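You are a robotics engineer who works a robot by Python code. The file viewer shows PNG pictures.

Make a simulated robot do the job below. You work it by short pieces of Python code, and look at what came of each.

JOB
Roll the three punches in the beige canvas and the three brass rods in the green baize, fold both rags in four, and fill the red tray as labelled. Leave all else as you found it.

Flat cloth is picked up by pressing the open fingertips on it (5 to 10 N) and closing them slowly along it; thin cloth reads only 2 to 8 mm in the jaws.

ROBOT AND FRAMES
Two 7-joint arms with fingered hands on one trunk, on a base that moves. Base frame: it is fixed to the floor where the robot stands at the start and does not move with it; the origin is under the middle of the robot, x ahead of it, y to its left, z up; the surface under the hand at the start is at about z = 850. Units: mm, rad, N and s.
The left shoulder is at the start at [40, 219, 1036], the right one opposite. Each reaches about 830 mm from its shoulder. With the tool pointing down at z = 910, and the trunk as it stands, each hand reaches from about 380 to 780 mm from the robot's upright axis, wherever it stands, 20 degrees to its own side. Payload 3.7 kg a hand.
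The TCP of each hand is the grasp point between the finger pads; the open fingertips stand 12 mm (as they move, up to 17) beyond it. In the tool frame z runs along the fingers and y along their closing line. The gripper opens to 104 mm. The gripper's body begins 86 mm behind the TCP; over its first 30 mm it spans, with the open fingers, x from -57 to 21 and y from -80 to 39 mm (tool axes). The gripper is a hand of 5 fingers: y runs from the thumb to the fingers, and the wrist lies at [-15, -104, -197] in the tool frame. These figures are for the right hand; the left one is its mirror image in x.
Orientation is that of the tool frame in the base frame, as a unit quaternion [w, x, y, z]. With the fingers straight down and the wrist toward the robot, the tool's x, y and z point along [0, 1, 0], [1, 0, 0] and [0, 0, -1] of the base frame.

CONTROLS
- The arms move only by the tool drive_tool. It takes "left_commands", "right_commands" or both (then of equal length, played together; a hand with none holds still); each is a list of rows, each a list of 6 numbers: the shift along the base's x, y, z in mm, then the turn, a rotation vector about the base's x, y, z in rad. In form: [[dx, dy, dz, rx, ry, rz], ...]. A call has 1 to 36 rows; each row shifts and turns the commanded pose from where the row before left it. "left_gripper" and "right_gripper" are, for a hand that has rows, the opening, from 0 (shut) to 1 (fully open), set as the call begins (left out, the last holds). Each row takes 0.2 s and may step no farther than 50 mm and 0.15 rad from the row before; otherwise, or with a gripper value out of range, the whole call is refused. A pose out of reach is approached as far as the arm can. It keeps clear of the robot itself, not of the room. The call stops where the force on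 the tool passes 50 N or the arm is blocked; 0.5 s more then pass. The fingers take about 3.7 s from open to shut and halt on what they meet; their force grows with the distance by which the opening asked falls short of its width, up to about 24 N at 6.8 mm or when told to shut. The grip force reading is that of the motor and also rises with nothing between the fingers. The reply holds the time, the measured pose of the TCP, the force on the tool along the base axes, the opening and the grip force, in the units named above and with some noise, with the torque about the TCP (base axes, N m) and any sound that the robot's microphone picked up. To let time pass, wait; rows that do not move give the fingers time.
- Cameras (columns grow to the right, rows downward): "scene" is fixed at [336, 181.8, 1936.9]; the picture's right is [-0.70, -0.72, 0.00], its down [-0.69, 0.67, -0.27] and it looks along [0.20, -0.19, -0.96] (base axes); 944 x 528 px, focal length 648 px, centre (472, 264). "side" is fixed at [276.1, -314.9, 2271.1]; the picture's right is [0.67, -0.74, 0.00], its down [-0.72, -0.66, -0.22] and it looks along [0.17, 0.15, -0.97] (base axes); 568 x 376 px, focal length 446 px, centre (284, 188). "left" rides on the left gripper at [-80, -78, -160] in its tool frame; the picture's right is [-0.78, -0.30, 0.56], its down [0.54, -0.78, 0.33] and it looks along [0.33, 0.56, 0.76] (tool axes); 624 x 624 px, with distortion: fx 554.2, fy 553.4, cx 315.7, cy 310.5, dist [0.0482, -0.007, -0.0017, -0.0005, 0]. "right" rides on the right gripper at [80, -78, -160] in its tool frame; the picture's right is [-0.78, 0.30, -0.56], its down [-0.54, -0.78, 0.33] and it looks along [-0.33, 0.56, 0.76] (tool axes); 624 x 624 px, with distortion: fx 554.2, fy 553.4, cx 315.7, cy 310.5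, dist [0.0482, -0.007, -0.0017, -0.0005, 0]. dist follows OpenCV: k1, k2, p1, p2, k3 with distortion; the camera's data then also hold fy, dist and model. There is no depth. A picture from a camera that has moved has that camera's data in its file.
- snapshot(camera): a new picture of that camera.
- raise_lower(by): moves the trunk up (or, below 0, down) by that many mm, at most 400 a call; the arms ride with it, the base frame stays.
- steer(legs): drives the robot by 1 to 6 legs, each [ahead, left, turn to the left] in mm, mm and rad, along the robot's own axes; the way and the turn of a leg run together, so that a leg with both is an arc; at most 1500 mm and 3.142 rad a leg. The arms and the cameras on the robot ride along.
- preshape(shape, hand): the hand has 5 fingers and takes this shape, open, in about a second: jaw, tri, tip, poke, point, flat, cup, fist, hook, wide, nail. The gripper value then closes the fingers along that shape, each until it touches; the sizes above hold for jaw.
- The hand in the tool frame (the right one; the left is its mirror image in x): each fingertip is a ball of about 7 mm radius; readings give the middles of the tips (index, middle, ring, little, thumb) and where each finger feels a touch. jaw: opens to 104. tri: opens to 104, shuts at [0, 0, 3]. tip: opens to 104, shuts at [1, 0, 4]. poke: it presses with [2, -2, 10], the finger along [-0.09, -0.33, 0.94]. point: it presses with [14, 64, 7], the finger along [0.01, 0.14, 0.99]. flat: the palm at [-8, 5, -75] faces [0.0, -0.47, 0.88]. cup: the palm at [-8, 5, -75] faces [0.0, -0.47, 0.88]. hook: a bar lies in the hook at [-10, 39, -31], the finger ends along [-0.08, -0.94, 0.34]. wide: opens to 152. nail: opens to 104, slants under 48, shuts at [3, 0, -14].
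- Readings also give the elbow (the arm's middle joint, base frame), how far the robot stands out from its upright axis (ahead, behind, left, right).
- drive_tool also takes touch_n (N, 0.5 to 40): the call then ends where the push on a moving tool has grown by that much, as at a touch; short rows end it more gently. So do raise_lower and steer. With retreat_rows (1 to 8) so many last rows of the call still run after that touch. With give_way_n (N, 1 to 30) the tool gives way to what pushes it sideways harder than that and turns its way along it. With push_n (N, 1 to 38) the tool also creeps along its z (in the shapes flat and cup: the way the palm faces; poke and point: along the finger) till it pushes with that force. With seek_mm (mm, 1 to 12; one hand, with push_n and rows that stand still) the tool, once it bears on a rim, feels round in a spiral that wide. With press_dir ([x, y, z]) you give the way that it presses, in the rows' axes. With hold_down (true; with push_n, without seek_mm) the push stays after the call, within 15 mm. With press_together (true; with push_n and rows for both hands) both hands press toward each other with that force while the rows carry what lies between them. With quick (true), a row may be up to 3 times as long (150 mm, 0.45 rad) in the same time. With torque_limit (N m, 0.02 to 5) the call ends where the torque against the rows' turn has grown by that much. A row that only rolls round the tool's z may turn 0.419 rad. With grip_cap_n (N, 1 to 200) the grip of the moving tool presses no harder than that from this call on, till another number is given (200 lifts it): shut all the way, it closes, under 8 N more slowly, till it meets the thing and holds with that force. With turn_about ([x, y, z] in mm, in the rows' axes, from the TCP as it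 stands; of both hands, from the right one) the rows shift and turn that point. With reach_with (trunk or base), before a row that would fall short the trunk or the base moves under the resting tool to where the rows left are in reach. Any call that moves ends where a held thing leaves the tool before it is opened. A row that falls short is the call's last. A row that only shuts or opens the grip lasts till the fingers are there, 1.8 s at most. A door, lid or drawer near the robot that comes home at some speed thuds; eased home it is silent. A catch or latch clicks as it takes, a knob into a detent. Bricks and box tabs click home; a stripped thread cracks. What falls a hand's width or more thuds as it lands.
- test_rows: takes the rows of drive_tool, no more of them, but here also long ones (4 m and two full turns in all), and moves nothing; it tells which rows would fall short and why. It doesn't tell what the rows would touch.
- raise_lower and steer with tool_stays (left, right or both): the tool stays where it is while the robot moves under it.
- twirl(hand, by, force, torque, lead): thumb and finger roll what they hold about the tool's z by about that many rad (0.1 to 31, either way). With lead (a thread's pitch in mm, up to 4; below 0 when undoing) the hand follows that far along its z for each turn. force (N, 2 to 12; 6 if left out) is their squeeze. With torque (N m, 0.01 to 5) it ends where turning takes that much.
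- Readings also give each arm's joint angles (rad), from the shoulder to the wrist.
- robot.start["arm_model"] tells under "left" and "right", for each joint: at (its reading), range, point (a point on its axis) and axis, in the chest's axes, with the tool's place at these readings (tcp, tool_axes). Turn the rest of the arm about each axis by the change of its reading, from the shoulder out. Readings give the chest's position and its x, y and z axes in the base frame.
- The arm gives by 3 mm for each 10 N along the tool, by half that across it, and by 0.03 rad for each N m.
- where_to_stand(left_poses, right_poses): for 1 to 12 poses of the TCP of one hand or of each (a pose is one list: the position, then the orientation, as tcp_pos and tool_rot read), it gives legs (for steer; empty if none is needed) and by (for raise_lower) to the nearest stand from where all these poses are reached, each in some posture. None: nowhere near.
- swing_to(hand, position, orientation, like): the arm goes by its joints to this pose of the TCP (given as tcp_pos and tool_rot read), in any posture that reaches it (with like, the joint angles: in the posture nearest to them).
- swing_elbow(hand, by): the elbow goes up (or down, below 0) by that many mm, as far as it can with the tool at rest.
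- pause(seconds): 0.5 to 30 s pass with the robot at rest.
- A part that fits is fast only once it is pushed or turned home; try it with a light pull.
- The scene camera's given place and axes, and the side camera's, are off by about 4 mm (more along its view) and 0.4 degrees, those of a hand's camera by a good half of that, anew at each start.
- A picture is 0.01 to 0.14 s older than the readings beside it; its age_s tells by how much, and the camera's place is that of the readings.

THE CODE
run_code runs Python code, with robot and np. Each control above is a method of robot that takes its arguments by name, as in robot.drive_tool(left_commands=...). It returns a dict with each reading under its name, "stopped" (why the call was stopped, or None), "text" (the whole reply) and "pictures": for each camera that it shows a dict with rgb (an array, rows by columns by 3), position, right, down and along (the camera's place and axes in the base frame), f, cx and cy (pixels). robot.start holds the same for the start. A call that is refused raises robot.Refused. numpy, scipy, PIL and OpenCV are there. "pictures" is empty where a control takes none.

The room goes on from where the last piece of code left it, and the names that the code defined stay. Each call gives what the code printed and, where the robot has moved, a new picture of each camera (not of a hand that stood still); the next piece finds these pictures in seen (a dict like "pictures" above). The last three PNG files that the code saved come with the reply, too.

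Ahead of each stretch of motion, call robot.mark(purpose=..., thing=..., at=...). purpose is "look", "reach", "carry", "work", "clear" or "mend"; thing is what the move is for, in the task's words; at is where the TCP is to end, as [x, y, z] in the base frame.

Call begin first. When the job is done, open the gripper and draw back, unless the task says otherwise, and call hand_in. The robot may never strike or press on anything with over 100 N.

Request:
begin()

```text
The code runs in /workdir/runs/start0.
t: 0.0
left_tcp_pos: [549.0, 207.4, 977.2]
left_tool_rot: [-0.003, 0.71, 0.704, -0.001]
left_force: [0.0, 0.0, 0.0]
left_moment: [0.0, 0.0, 0.0]
left_grip_width: 103.6
left_grasp_force: 0.0
left_shape: jaw
left_fingertips: [[-5.4, 58.1, 3.7], [11.2, 59.2, 4.5], [28.1, 60.4, -0.7], [42.8, 57.5, -18.9], [0.7, -58.7, 2.0]]
left_joint angles: [1.386, 0.677, -0.824, 1.73, 0.979, -1.778, 0.738]
left_elbow: [294.0, 406.9, 1001.9]
right_tcp_pos: [579.6, -194.5, 974.6]
right_tool_rot: [0.002, 0.71, 0.705, -0.002]
right_force: [0.0, 0.0, 0.0]
right_moment: [0.0, 0.0, 0.0]
right_grip_width: 103.6
right_grasp_force: 0.1
right_shape: jaw
right_fingertips: [[4.9, 58.2, 3.0], [-11.5, 59.2, 4.1], [-27.5, 59.3, 0.4], [-43.7, 57.6, -18.6], [0.0, -58.9, 1.1]]
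right_joint angles: [1.501, 0.654, -1.009, 1.602, -2.126, 1.655, -2.375]
right_elbow: [302.1, -399.2, 1029.1]
trunk travel left (down, up): [-273.0, 198.0]
robot x, y, heading: [-1.6, 3.7, 0.005]
stands out: [660.0, 410.0, 490.0, 480.0]
chest position: [2.6, 0.2, 1035.7]
chest axes: [[1.0, 0.0, -0.0023], [0.0, 1.0, -0.0001], [0.0023, 0.0001, 1.0]]
at 0 s; pictures: scene, right, left, side
```

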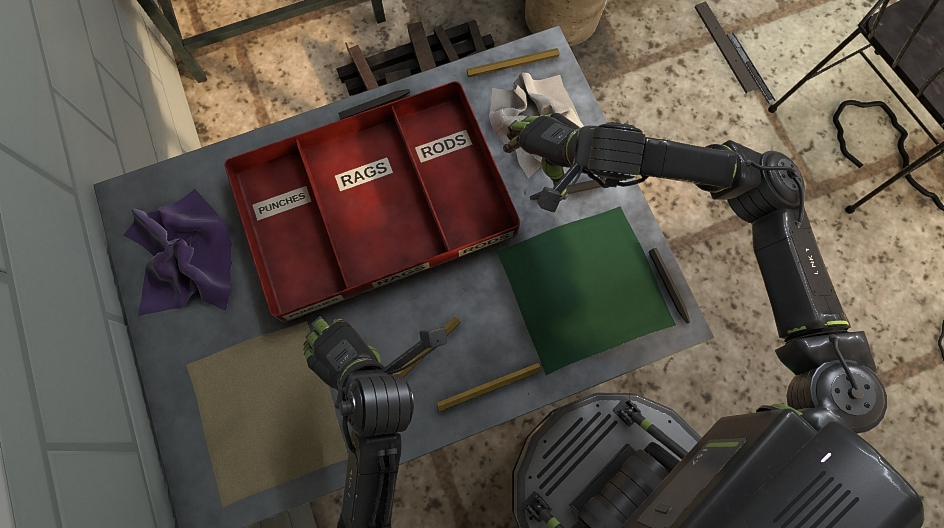

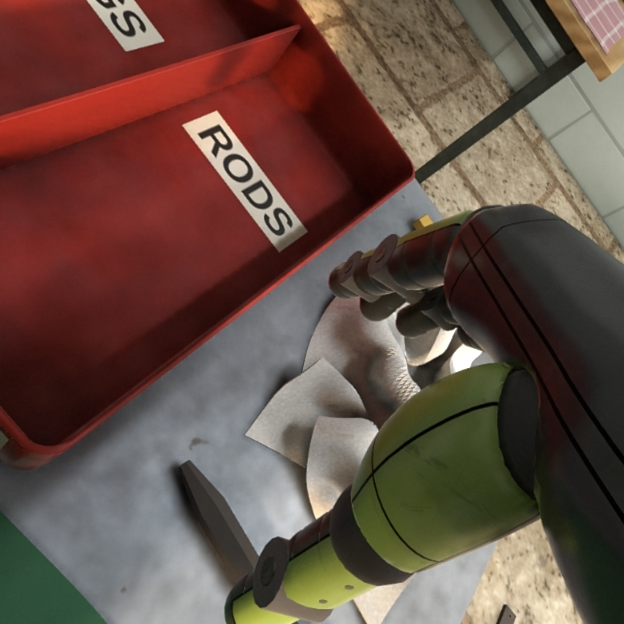

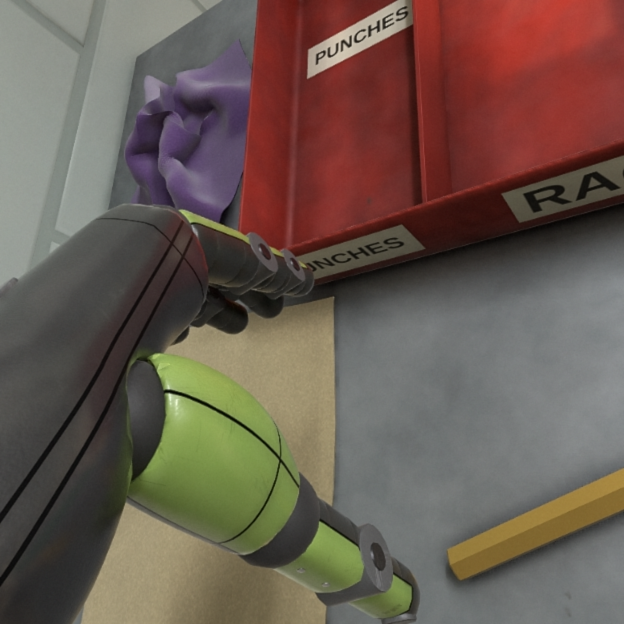

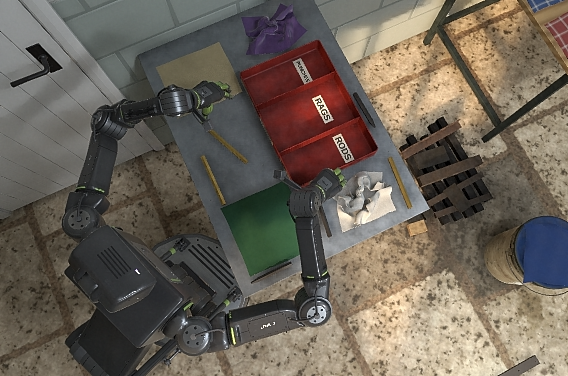

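```python
import numpy as np, cv2, json
from PIL import Image
print(robot.start.keys())
for k,v in robot.start.items():
    if k not in ('pictures','text'):
        print(k, v)
for n,p in robot.start['pictures'].items():
    print(n, {k:(v if k!='rgb' else v.shape) for k,v in p.items()})
P0=robot.start['pictures']
def save(img,name,scale=1,crop=None):
    a=np.asarray(img)
    if crop is not None:
        x0,y0,x1,y1=crop; a=a[y0:y1,x0:x1]
    im=Image.fromarray(a.astype(np.uint8))
    if scale!=1: im=im.resize((int(im.width*scale),int(im.height*scale)),Image.BICUBIC)
    im.save(name)
save(P0['scene']['rgb'],'a.png',2.2,(70,0,740,528))
save(P0['side']['rgb'],'b.png',4,(120,0,450,310))
```

```text
dict_keys(['stopped', 'text', 't', 'left_tcp_pos', 'left_tool_rot', 'left_force', 'left_moment', 'left_grip_width', 'left_grasp_force', 'left_shape', 'left_fingertips', 'left_joint angles', 'left_elbow', 'right_tcp_pos', 'right_tool_rot', 'right_force', 'right_moment', 'right_grip_width', 'right_grasp_force', 'right_shape', 'right_fingertips', 'right_joint angles', 'right_elbow', 'trunk travel left (down, up)', 'robot x, y, heading', 'stands out', 'chest position', 'chest axes', 'pictures', 'arm_model'])
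stopped None
t 0.0
left_tcp_pos [549.0, 207.4, 977.2]
left_tool_rot [-0.003, 0.71, 0.704, -0.001]
left_force [0.0, 0.0, 0.0]
left_moment [0.0, 0.0, 0.0]
left_grip_width 103.6
left_grasp_force 0.0
left_shape jaw
left_fingertips [[-5.4, 58.1, 3.7], [11.2, 59.2, 4.5], [28.1, 60.4, -0.7], [42.8, 57.5, -18.9], [0.7, -58.7, 2.0]]
left_joint angles [1.386, 0.677, -0.824, 1.73, 0.979, -1.778, 0.738]
left_elbow [294.0, 406.9, 1001.9]
right_tcp_pos [579.6, -194.5, 974.6]
right_tool_rot [0.002, 0.71, 0.705, -0.002]
right_force [0.0, 0.0, 0.0]
right_moment [0.0, 0.0, 0.0]
right_grip_width 103.6
right_grasp_force 0.1
right_shape jaw
right_fingertips [[4.9, 58.2, 3.0], [-11.5, 59.2, 4.1], [-27.5, 59.3, 0.4], [-43.7, 57.6, -18.6], [0.0, -58.9, 1.1]]
right_joint angles [1.501, 0.654, -1.009, 1.602, -2.126, 1.655, -2.375]
right_elbow [302.1, -399.2, 1029.1]
trunk travel left (down, up) [-273.0, 198.0]
robot x, y, heading [-1.6, 3.7, 0.005]
stands out [660.0, 410.0, 490.0, 480.0]
chest position [2.6, 0.2, 1035.7]
chest axes [[1.0, 0.0, -0.0023], [0.0, 1.0, -0.0001], [0.0023, 0.0001, 1.0]]
arm_model {'left': {'at': [1.38492, 0.67736, -0.8238, 1.7291, 0.97843, -1.77814, 0.73758], 'range': [[-1.15192, 2.96706], [-0.40143, 2.56563], [-2.56563, 2.56563], [0.03491, 2.51327], [-2.86234, 2.86234], [-2.00713, 2.00713], [-3.00197, 3.00197]], 'point': [[37.6, 150.5, 0.7], [37.6, 219.1, 0.7], [110.5, 278.7, -12.8], [292.2, 406.4, -32.7], [351.1, 354.9, 22.5], [440.3, 222.8, 141.8], [473.4, 222.5, 97.8]], 'axis': [[0.0, -1.0, -0.0001], [0.1825, -0.0001, 0.9832], [-0.7661, -0.6268, 0.1422], [0.2848, -0.5294, -0.7991], [-0.4482, 0.6634, -0.5992], [-0.544, -0.7343, -0.4061], [-0.6019, 0.0043, 0.7986]], 'slides': [False, False, False, False, False, False, False], 'tcp': [544.6, 207.1, -55.5], 'tool_axes':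 [[0.0095, 1.0, 0.0018], [1.0, -0.0095, 0.0001], [0.0001, 0.0018, -1.0]]}, 'right': {'at': [1.50151, 0.6538, -1.00915, 1.60274, -2.12529, 1.6551, -2.37452], 'range': [[-1.15192, 2.96706], [-0.40143, 2.56563], [-2.56563, 2.56563], [0.03491, 2.51327], [-2.86234, 2.86234], [-2.00713, 2.00713], [-3.00197, 3.00197]], 'point': [[37.6, -150.7, 0.7], [37.6, -219.2, 0.7], [113.0, -277.1, -4.4], [299.8, -398.7, -6.3], [365.1, -345.7, 39.7], [469.4, -208.2, 138.9], [502.7, -208.6, 95.2]], 'axis': [[0.0, -1.0, -0.0001], [-0.067, 0.0001, -0.9978], [0.792, -0.6082, -0.0532], [-0.2665, -0.4228, 0.8661], [0.5238, 0.6908, 0.4984], [-0.5476, 0.7212, -0.4242], [0.6061, -0.0077, -0.7954]], 'slides': [False, False, False, False, False, False, False], 'tcp': [575.0, -194.8, -57.9], 'tool_axes': [[0.0062, 1.0, -0.005], [1.0, -0.0061, 0.0054], [0.0054, -0.005, -1.0]]}}
scene {'position': array([ 336. ,  181.8, 1936.9]), 'right': array([-0.6965, -0.7175,  0.    ]), 'down': array([-0.69  ,  0.6698, -0.2744]), 'along': array([ 0.1969, -0.1911, -0.9616]), 'f': 647.6, 'cx': 472.0, 'cy': 264.0, 'age_s': 0.037, 'rgb': (528, 944, 3)}
right {'position': array([ 501.1, -113.1, 1134.2]), 'right': array([ 0.2916, -0.7752,  0.5603]), 'down': array([-0.7791, -0.5323, -0.3309]), 'along': array([ 0.5548, -0.34  , -0.7592]), 'f': 554.2, 'cx': 315.7, 'cy': 310.5, 'fy': 553.4, 'dist': array([ 0.0482, -0.007 , -0.0017, -0.0005,  0.    ]), 'model': 'radial', 'age_s': 0.031, 'rgb': (624, 624, 3)}
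left {'position': array([ 471.1,  127.8, 1136.6]), 'right': array([-0.305 , -0.7723, -0.5574]), 'down': array([-0.7738,  0.5421, -0.3277]), 'along': array([ 0.5552,  0.3313, -0.7629]), 'f': 554.2, 'cx': 315.7, 'cy': 310.5, 'fy': 553.4, 'dist': array([ 0.0482, -0.007 , -0.0017, -0.0005,  0.    ]), 'model': 'radial', 'age_s': 0.025, 'rgb': (624, 624, 3)}
side {'position': array([ 276.1, -314.9, 2271.1]), 'right': array([ 0.6739, -0.7389,  0.    ]), 'down': array([-0.7199, -0.6566, -0.2248]), 'along': array([ 0.1661,  0.1515, -0.9744]), 'f': 445.7, 'cx': 284.0, 'cy': 188.0, 'age_s': 0.034, 'rgb': (376, 568, 3)}
at 0 s; pictures: a.png, b.png
```

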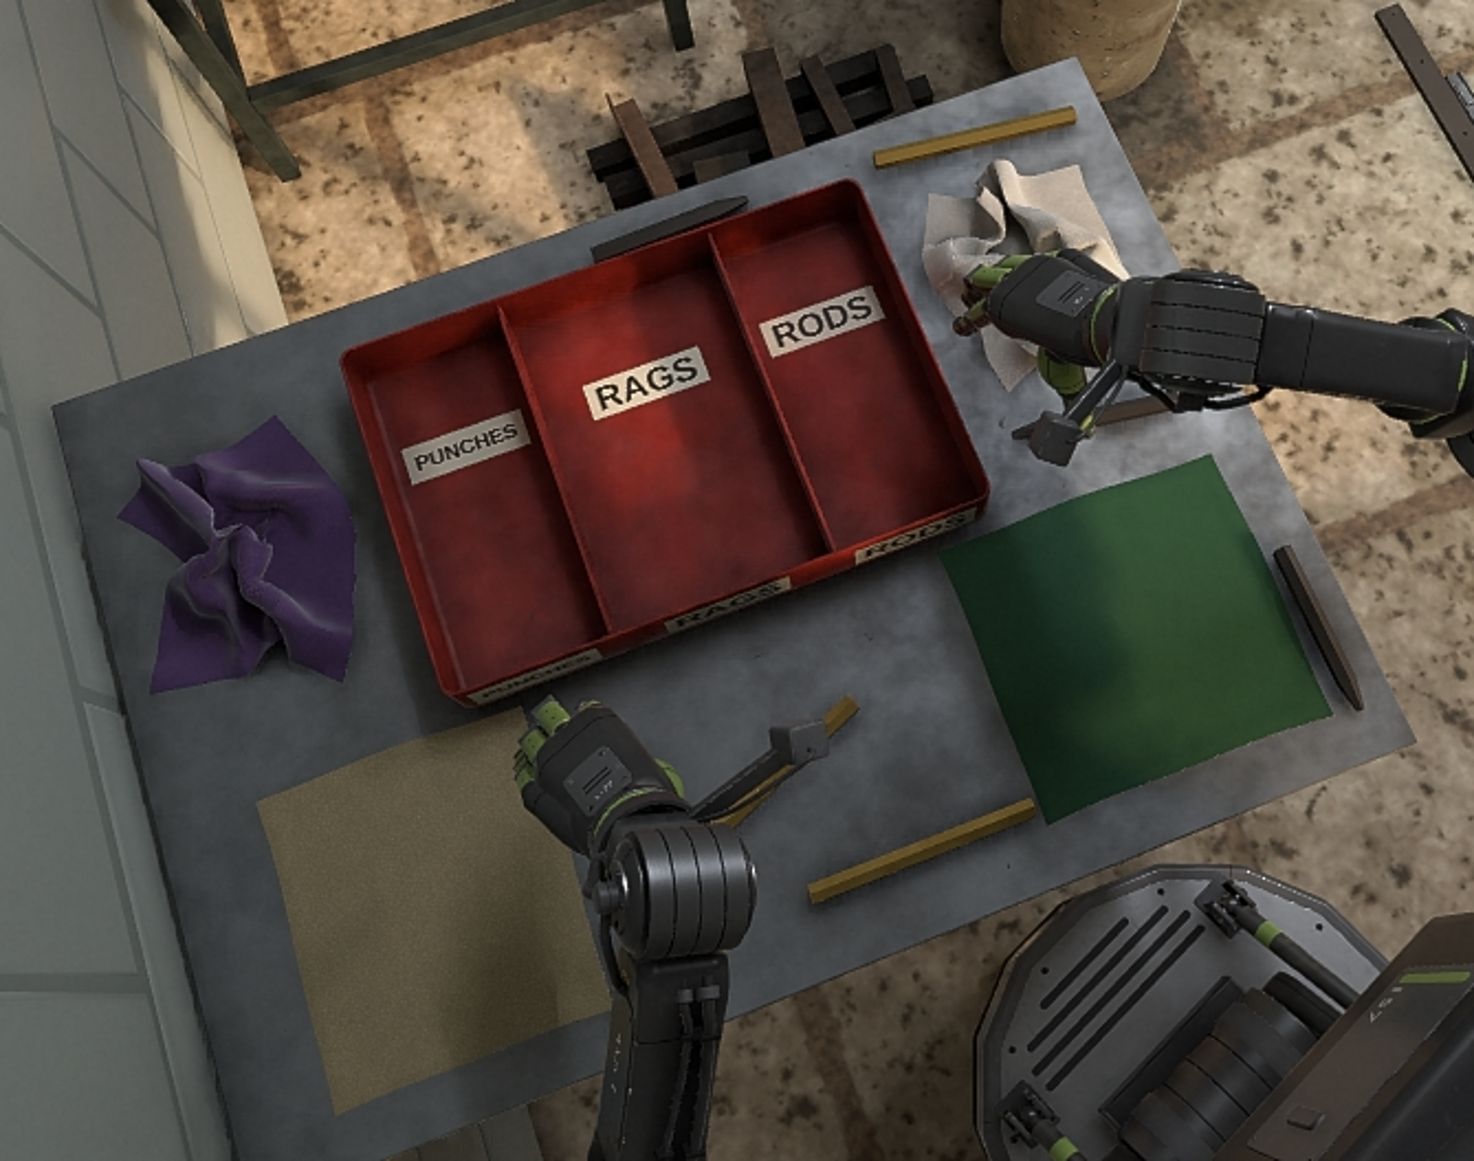

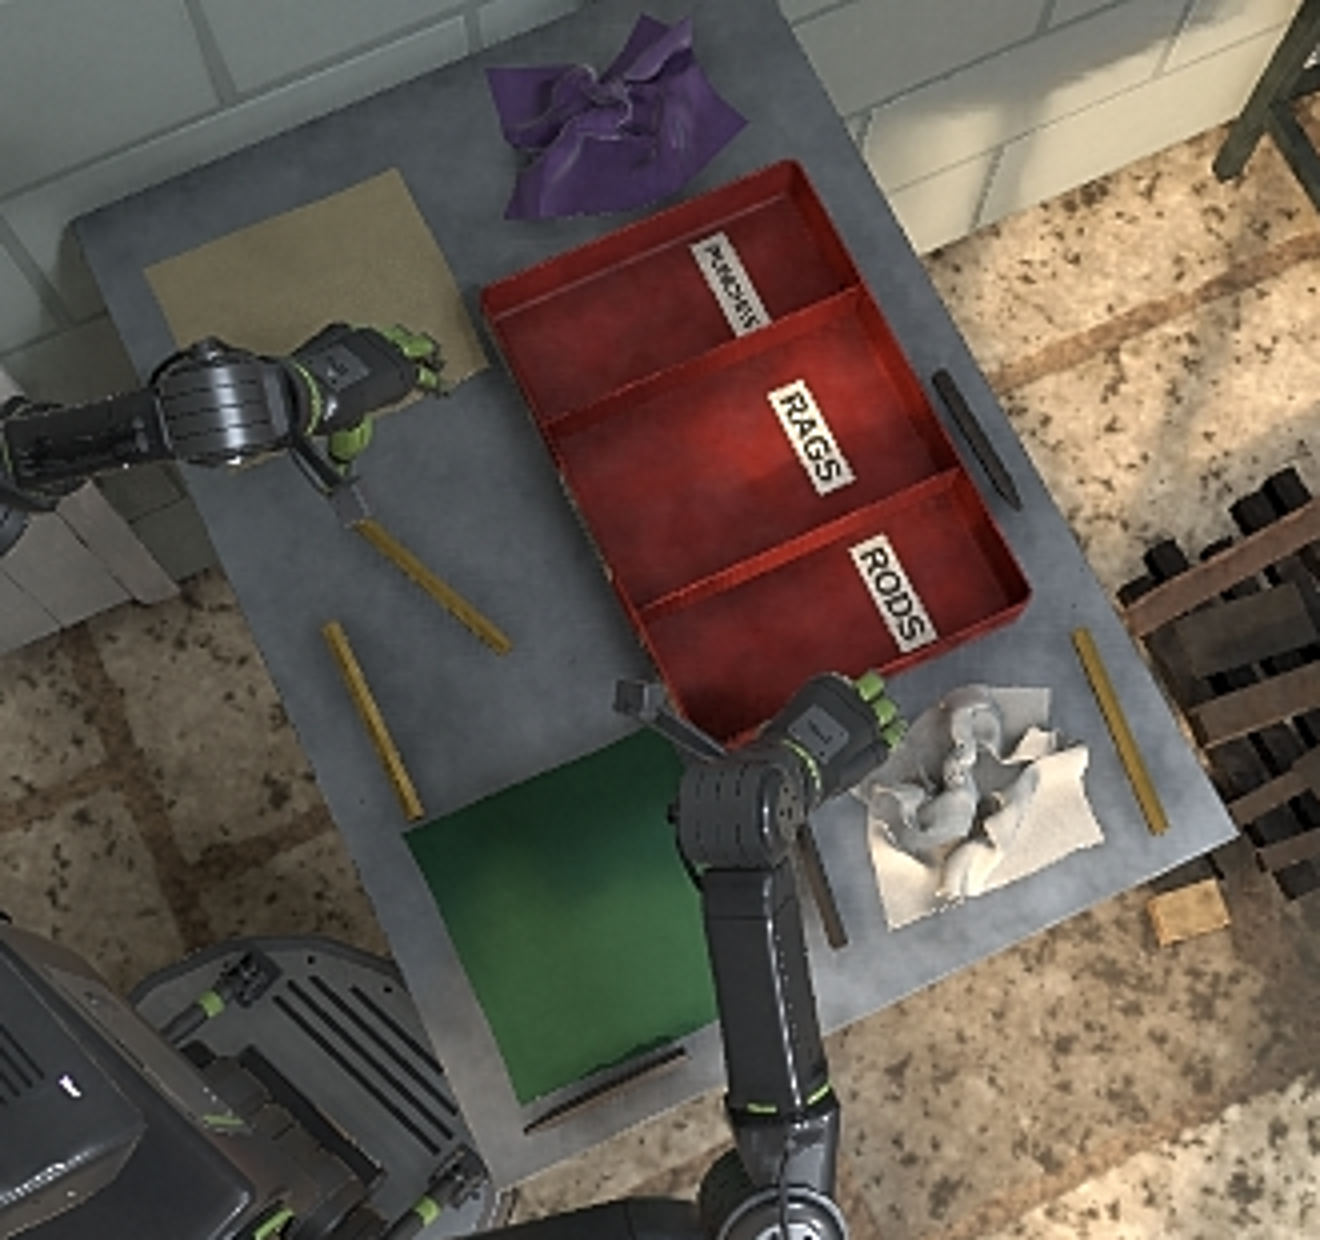

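```python
from scipy.spatial.transform import Rotation as Rot
from PIL import ImageDraw
def proj(p,X):
    X=np.asarray(X,float); d=X-p['position']
    x=d@p['right']; y=d@p['down']; z=d@p['along']
    u=x/z; v=y/z
    if 'dist' in p:
        k1,k2,p1,p2,k3=p['dist']; r2=u*u+v*v
        rad=1+k1*r2+k2*r2*r2+k3*r2**3
        u,v=u*rad+2*p1*u*v+p2*(r2+2*u*u), v*rad+p1*(r2+2*v*v)+2*p2*u*v
    U=p['cx']+p['f']*u; V=p['cy']+p.get('fy',p['f'])*v
    bad=(z<=1)|(((x/z)**2+(y/z)**2)>1.5)
    U=np.where(bad,-1e4,U); V=np.where(bad,-1e4,V)
    return np.stack([U,V],-1)
def ray(p,uv):
    u=(uv[0]-p['cx'])/p['f']; v=(uv[1]-p['cy'])/p.get('fy',p['f'])
    if 'dist' in p:
        K=np.array([[p['f'],0,p['cx']],[0,p['fy'],p['cy']],[0,0,1]])
        u,v=cv2.undistortPoints(np.array([[uv]],float),K,np.array(p['dist']))[0,0]
    d=p['along']+u*p['right']+v*p['down']
    return d/np.linalg.norm(d)
def hit(p,uv,z=850):
    d=ray(p,uv); t=(z-p['position'][2])/d[2]; return p['position']+t*d
def tri(obs):
    A=np.zeros((3,3)); b=np.zeros(3)
    for p,uv in obs:
        d=ray(p,uv); M=np.eye(3)-np.outer(d,d); A+=M; b+=M@p['position']
    X=np.linalg.solve(A,b)
    return X,[np.round(proj(p,X)-uv,1) for p,uv in obs]
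def ortho(p,name=None,xr=(200,950),yr=(-500,550),z=850,s=1.4,grid=50,gain=1.0,marks=None):
    # picture: up = +x, left = +y
    W=int((yr[1]-yr[0])*s); H=int((xr[1]-xr[0])*s)
    jj,ii=np.meshgrid(np.arange(W),np.arange(H))
    X=np.stack([xr[1]-ii/s, yr[1]-jj/s, np.full(ii.shape,z,float)],-1)
    uv=proj(p,X).astype(np.float32)
    im=cv2.remap(np.ascontiguousarray(p['rgb']),uv[...,0]-0.0,uv[...,1]-0.0,cv2.INTER_CUBIC)
    if gain!=1: im=np.clip(255*(im/255.)**(1/gain),0,255).astype(np.uint8)
    I=Image.fromarray(im); D=ImageDraw.Draw(I,'RGBA')
    if grid:
        for x in range(int(np.ceil(xr[0]/grid))*grid,int(xr[1])+1,grid):
            i=(xr[1]-x)*s; D.line([(0,i),(W,i)],fill=(0,255,255,60)); D.text((2,i+1),str(x),fill=(255,255,0,255))
        for y in range(int(np.ceil(yr[0]/grid))*grid,int(yr[1])+1,grid):
            j=(yr[1]-y)*s; D.line([(j,0),(j,H)],fill=(0,255,255,60)); D.text((j+2,2),str(y),fill=(255,255,0,255))
    if marks is not None:
        for m in marks:
            i=(xr[1]-m[0])*s; j=(yr[1]-m[1])*s
            D.ellipse([j-3,i-3,j+3,i+3],outline=(255,0,255,255))
    if name: I.save(name)
    return I
ortho(P0['scene'],'a.png',xr=(50,1050),yr=(-600,650),s=1.2,gain=1.3)
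ortho(P0['side'],'b.png',xr=(50,1050),yr=(-600,650),s=1.2,gain=1.3)
```

```text
at 0 s; pictures: a.png, b.png
```

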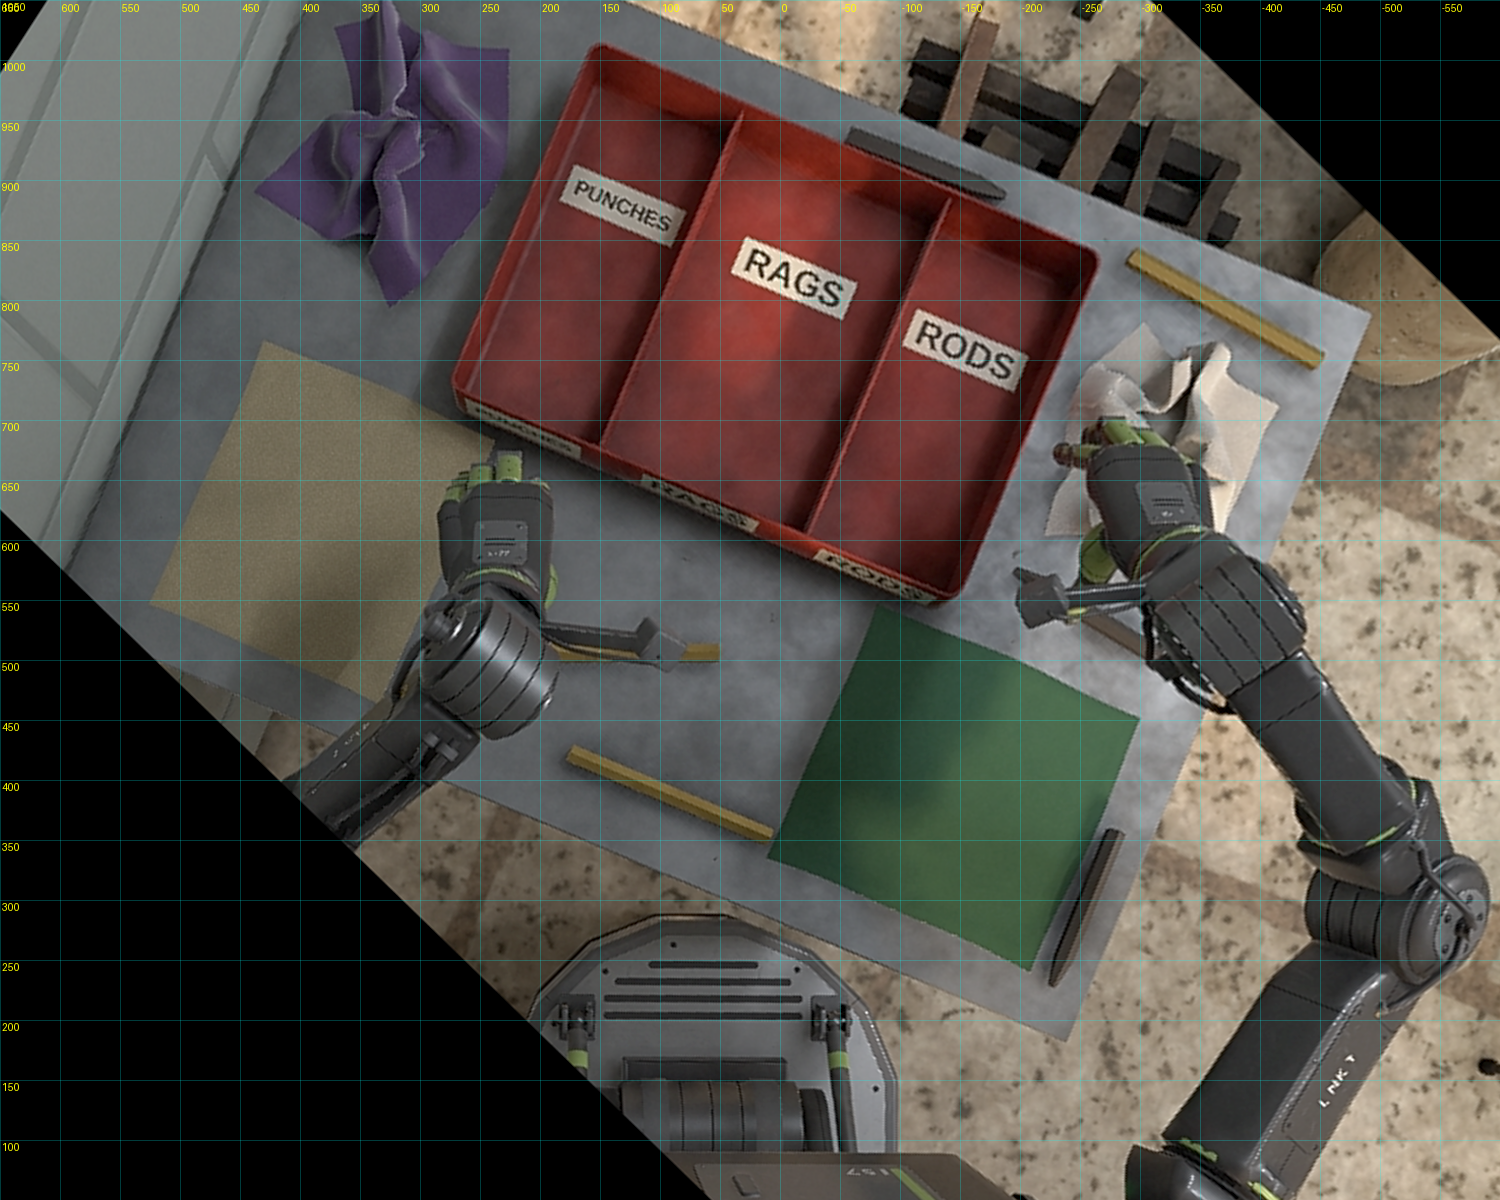

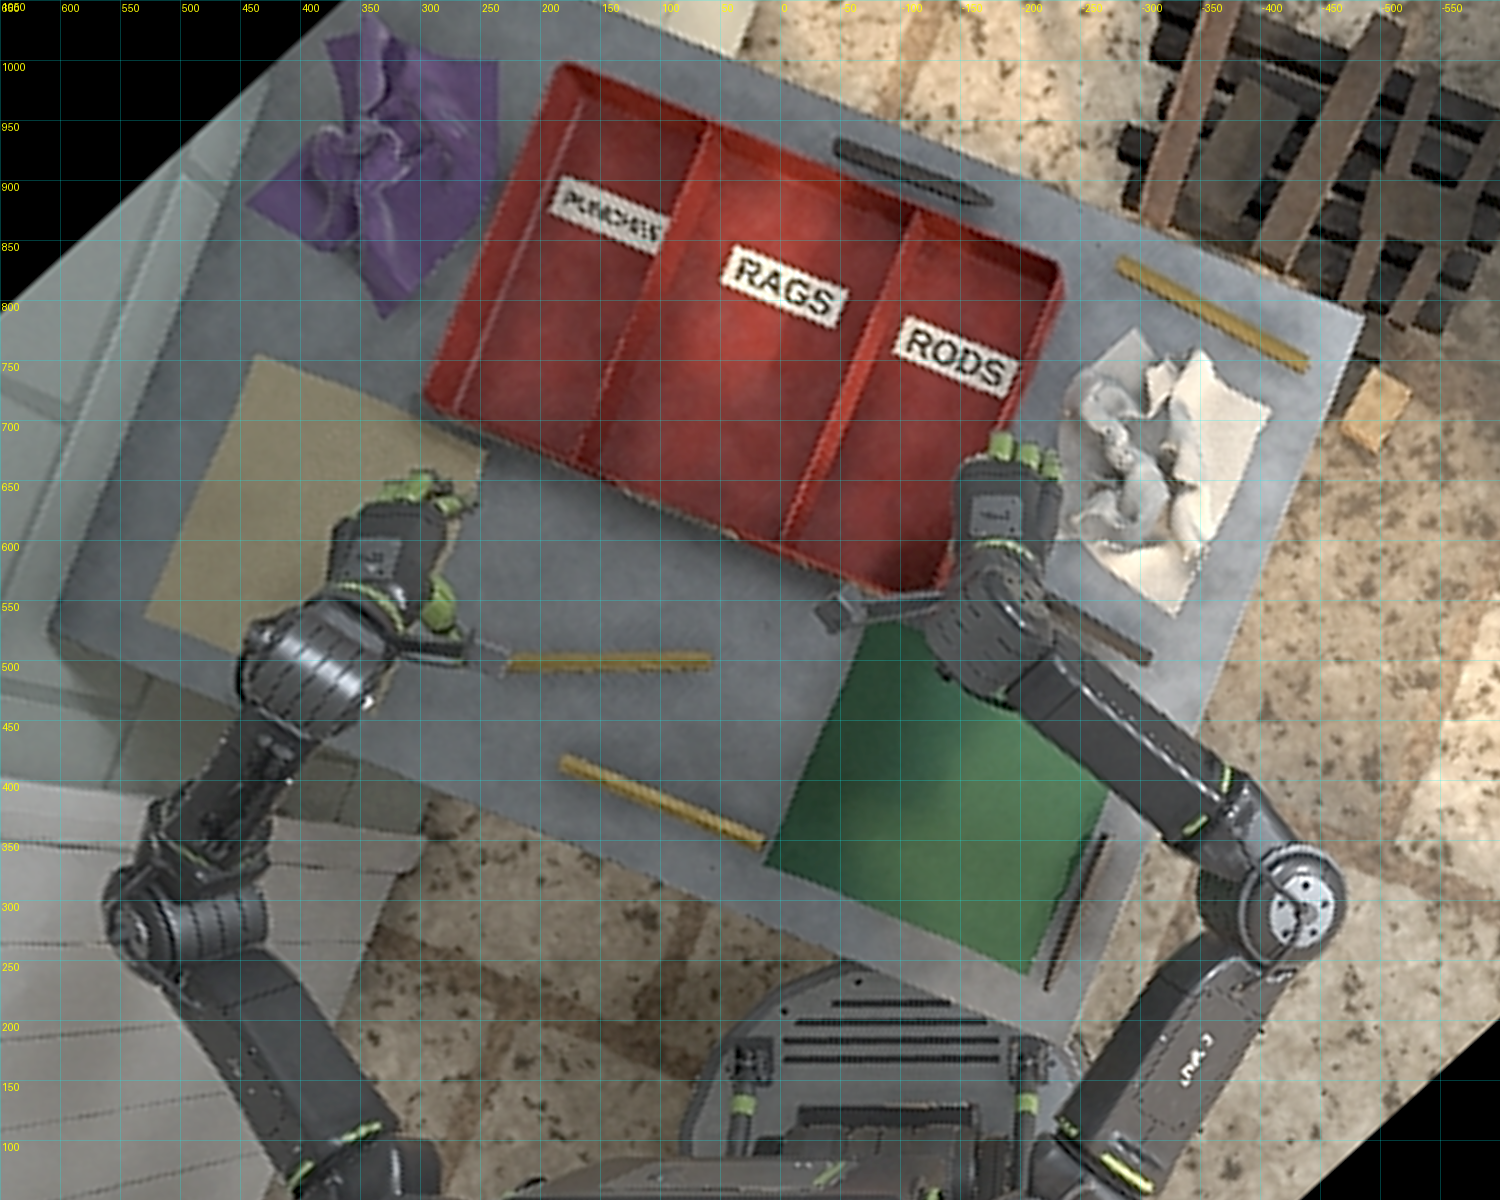

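```python
def snap(cam,n=1):
    ps=[robot.snapshot(camera=cam)['pictures'][cam] for i in range(n)]
    p=dict(ps[-1]); p['rgb']=np.mean([q['rgb'].astype(float) for q in ps],0).round().astype(np.uint8)
    return p
S0={c:snap(c,5) for c in ['scene','side','left','right']}
TH=np.radians(-22.2)
Rt=Rot.from_euler('z',TH).as_matrix()   # bench -> base
def B(p): return np.asarray(p,float)@Rt.T      # bench -> base
def T(p): return np.asarray(p,float)@Rt        # base -> bench
def tcam(p):
    q=dict(p)
    for k in ['position','right','down','along']: q[k]=T(p[k])
    return q
ortho(tcam(S0['scene']),'a.png',xr=(200,980),yr=(-220,840),s=1.5,gain=1.3)
ortho(tcam(S0['side']),'b.png',xr=(200,980),yr=(-220,840),s=1.5,gain=1.3)
A=ortho(tcam(S0['left']),None,xr=(200,980),yr=(-220,840),s=1.5,gain=1.3,grid=0)
Bq=ortho(tcam(S0['right']),None,xr=(200,980),yr=(-220,840),s=1.5,gain=1.3)
Image.blend(A,Bq,0.5).point(lambda v:min(255,int(v*1.6))).save('c.png')
print(robot.snapshot(camera='scene')['text'])
```

```text
taken
at 0 s; pictures: a.png, b.png, c.png
```

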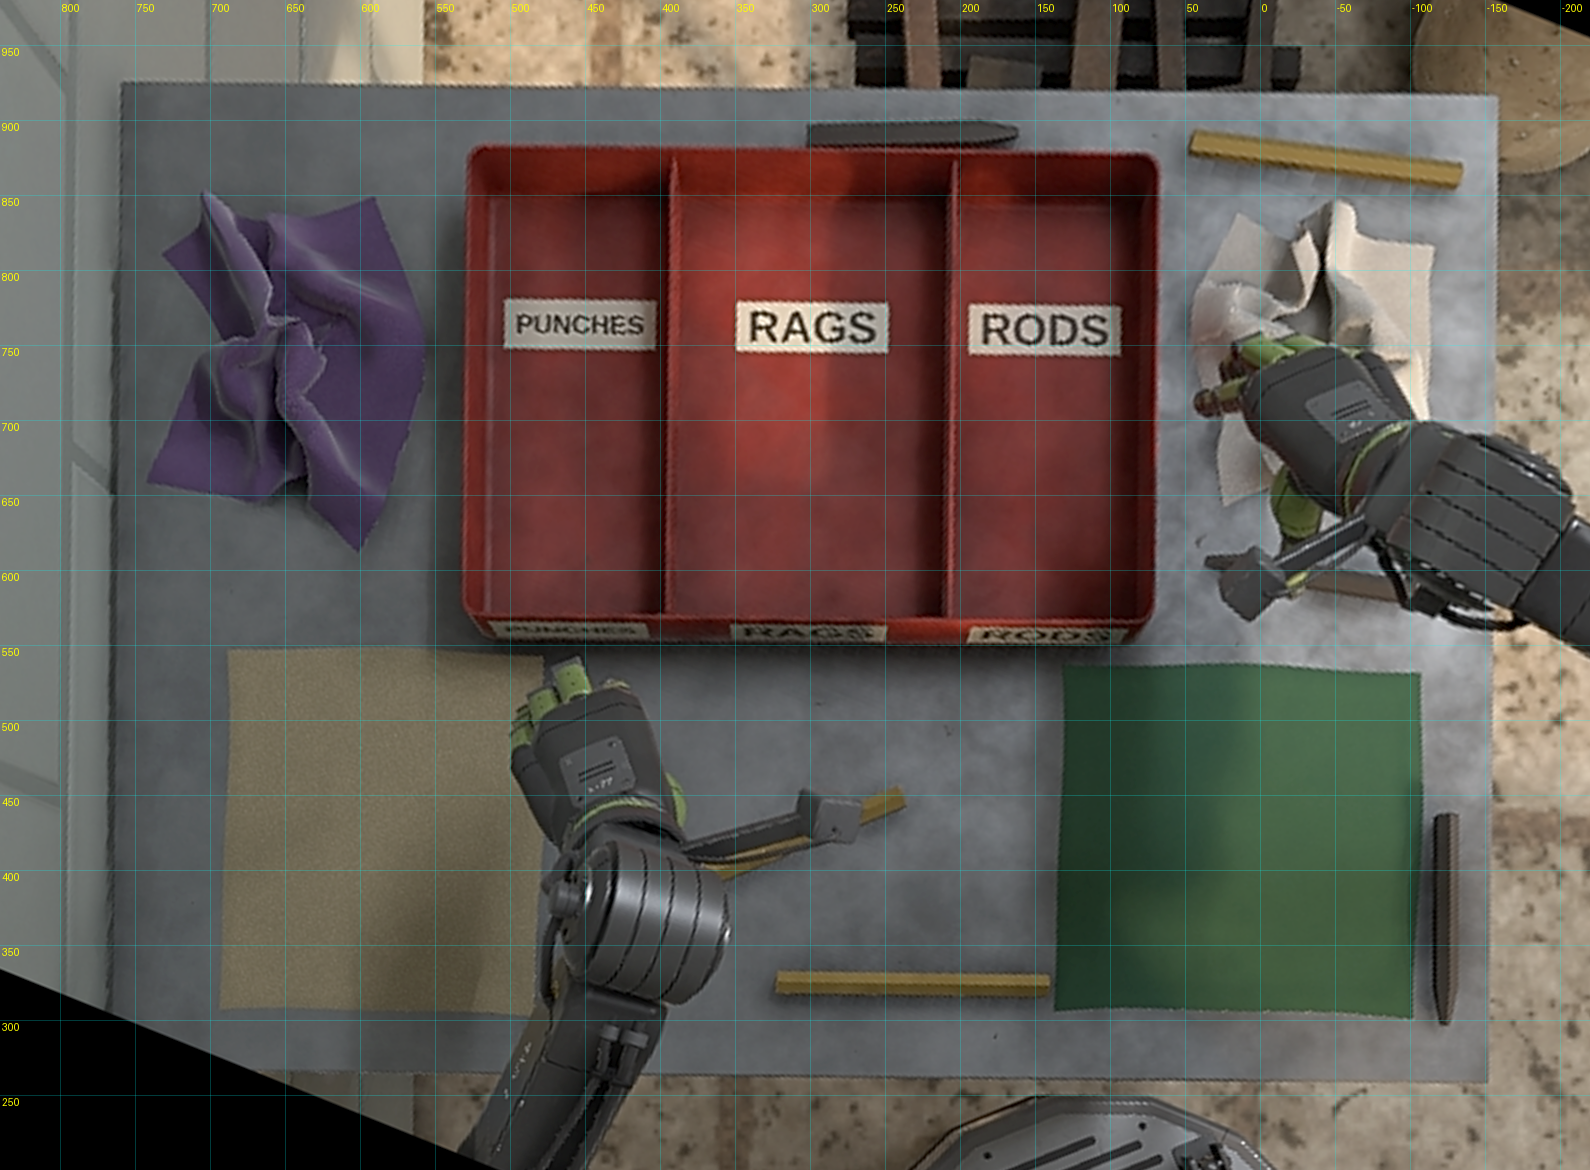

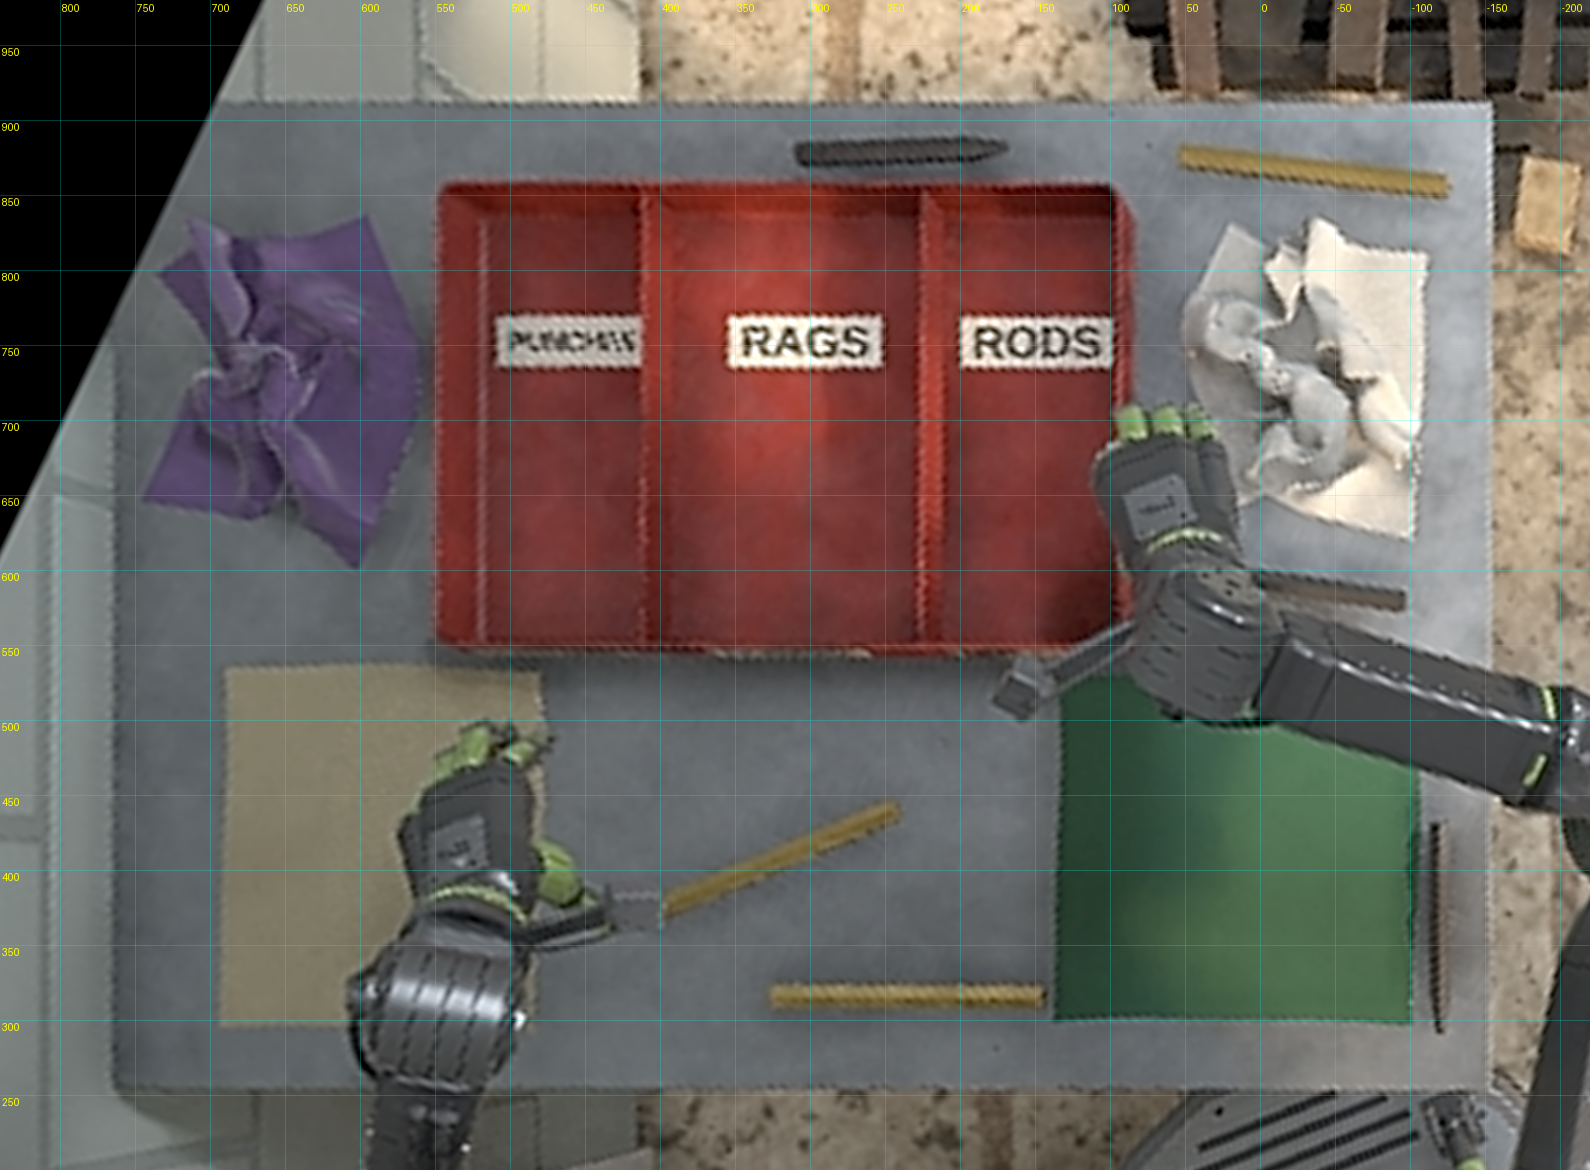

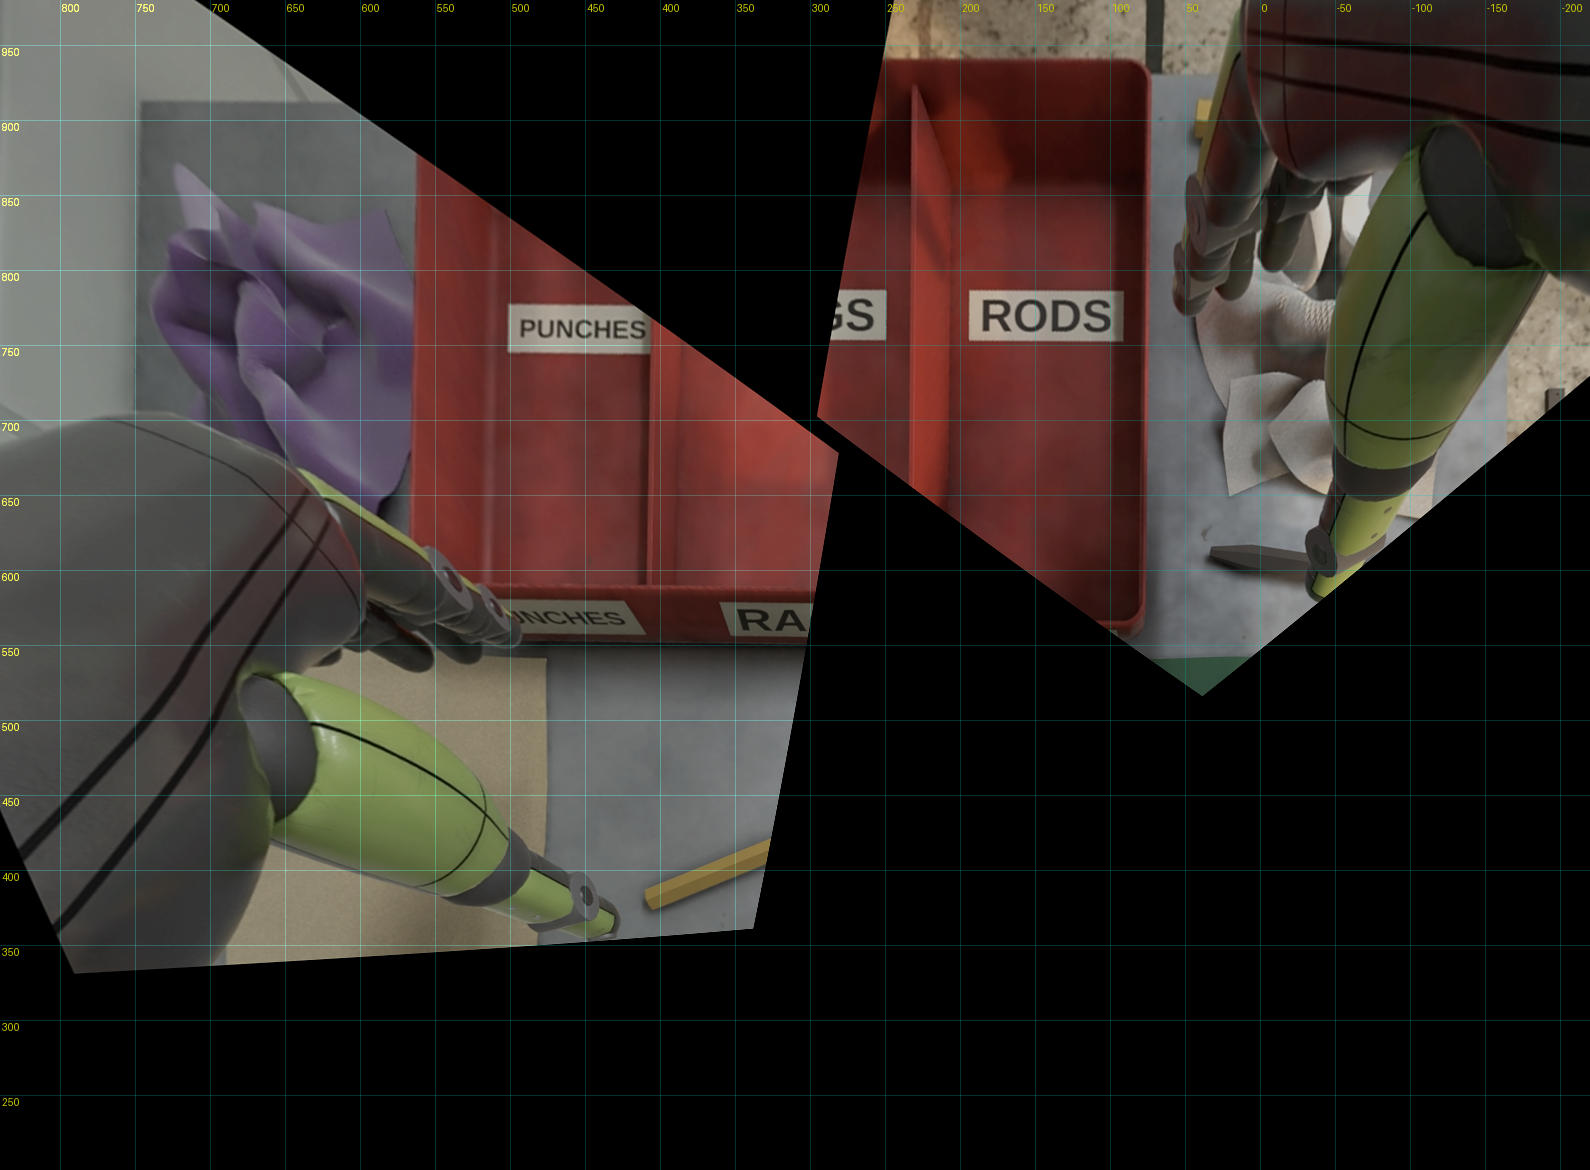

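```python
st=robot.start
def Rq(q): return Rot.from_quat([q[1],q[2],q[3],q[0]]).as_matrix()
def qR(R):
    q=Rot.from_matrix(R).as_quat(); return [float(q[3]),float(q[0]),float(q[1]),float(q[2])]
def toolcam(p,pos,q):
    R=Rq(q); c=dict(p)
    c['position']=(p['position']-np.array(pos))@R
    for k in ['right','down','along']: c[k]=p[k]@R
    return c
tc=toolcam(S0['right'],st['right_tcp_pos'],st['right_tool_rot'])
print(tc['position'],tc['along'])
def planeview(c,xp,s=4,yr=(-120,110),zr=(-150,30),gain=1.6):
    W=int((yr[1]-yr[0])*s);H=int((zr[1]-zr[0])*s)
    jj,ii=np.meshgrid(np.arange(W),np.arange(H))
    X=np.stack([np.full(ii.shape,xp,float),yr[0]+jj/s,zr[0]+ii/s],-1)
    uv=proj(c,X).astype(np.float32)
    im=cv2.remap(np.ascontiguousarray(c['rgb']),uv[...,0],uv[...,1],cv2.INTER_CUBIC)
    im=np.clip(255*(im/255.)**(1/gain),0,255).astype(np.uint8)
    I=Image.fromarray(im);D=ImageDraw.Draw(I,'RGBA')
    for y in range(-120,111,20):
        D.line([((y-yr[0])*s,0),((y-yr[0])*s,H)],fill=(0,255,255,70));D.text(((y-yr[0])*s+2,2),str(y),fill=(255,255,0,255))
    for z in range(-140,31,20):
        D.line([(0,(z-zr[0])*s),(W,(z-zr[0])*s)],fill=(0,255,255,70));D.text((2,(z-zr[0])*s),str(z),fill=(255,255,0,255))
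    return I
def tipsview(c,tips,gain=1.5,s=1.5):
    im=np.clip(255*(c['rgb']/255.)**(1/gain),0,255).astype(np.uint8)
    I=Image.fromarray(im).resize((int(624*s),int(624*s)),Image.BICUBIC);D=ImageDraw.Draw(I)
    for t in tips:
        uv=(proj(c,t)+0.5)*s; r=7*c['f']/np.linalg.norm(np.array(t)-c['position'])*s
        D.ellipse([uv[0]-r,uv[1]-r,uv[0]+r,uv[1]+r],outline=(255,0,255))
    return I
I1=tipsview(tc,st['right_fingertips']); I2=planeview(tc,10)
W=Image.new('RGB',(I1.width+I2.width,I1.height));W.paste(I1,(0,0));W.paste(I2,(I1.width,0));W.save('a.png')
ortho(tcam(S0['scene']),'b.png',xr=(-600,1800),yr=(-1500,1100),z=0,s=0.5,grid=200,gain=1.3)
ortho(tcam(S0['side']),'c.png',xr=(-600,1800),yr=(-1500,1100),z=0,s=0.5,grid=200,gain=1.3)
```

```text
[  79.93959374  -79.07010457 -160.05608366] [-0.3317731   0.55717376  0.76109901]
at 0 s; pictures: a.png, b.png, c.png
```

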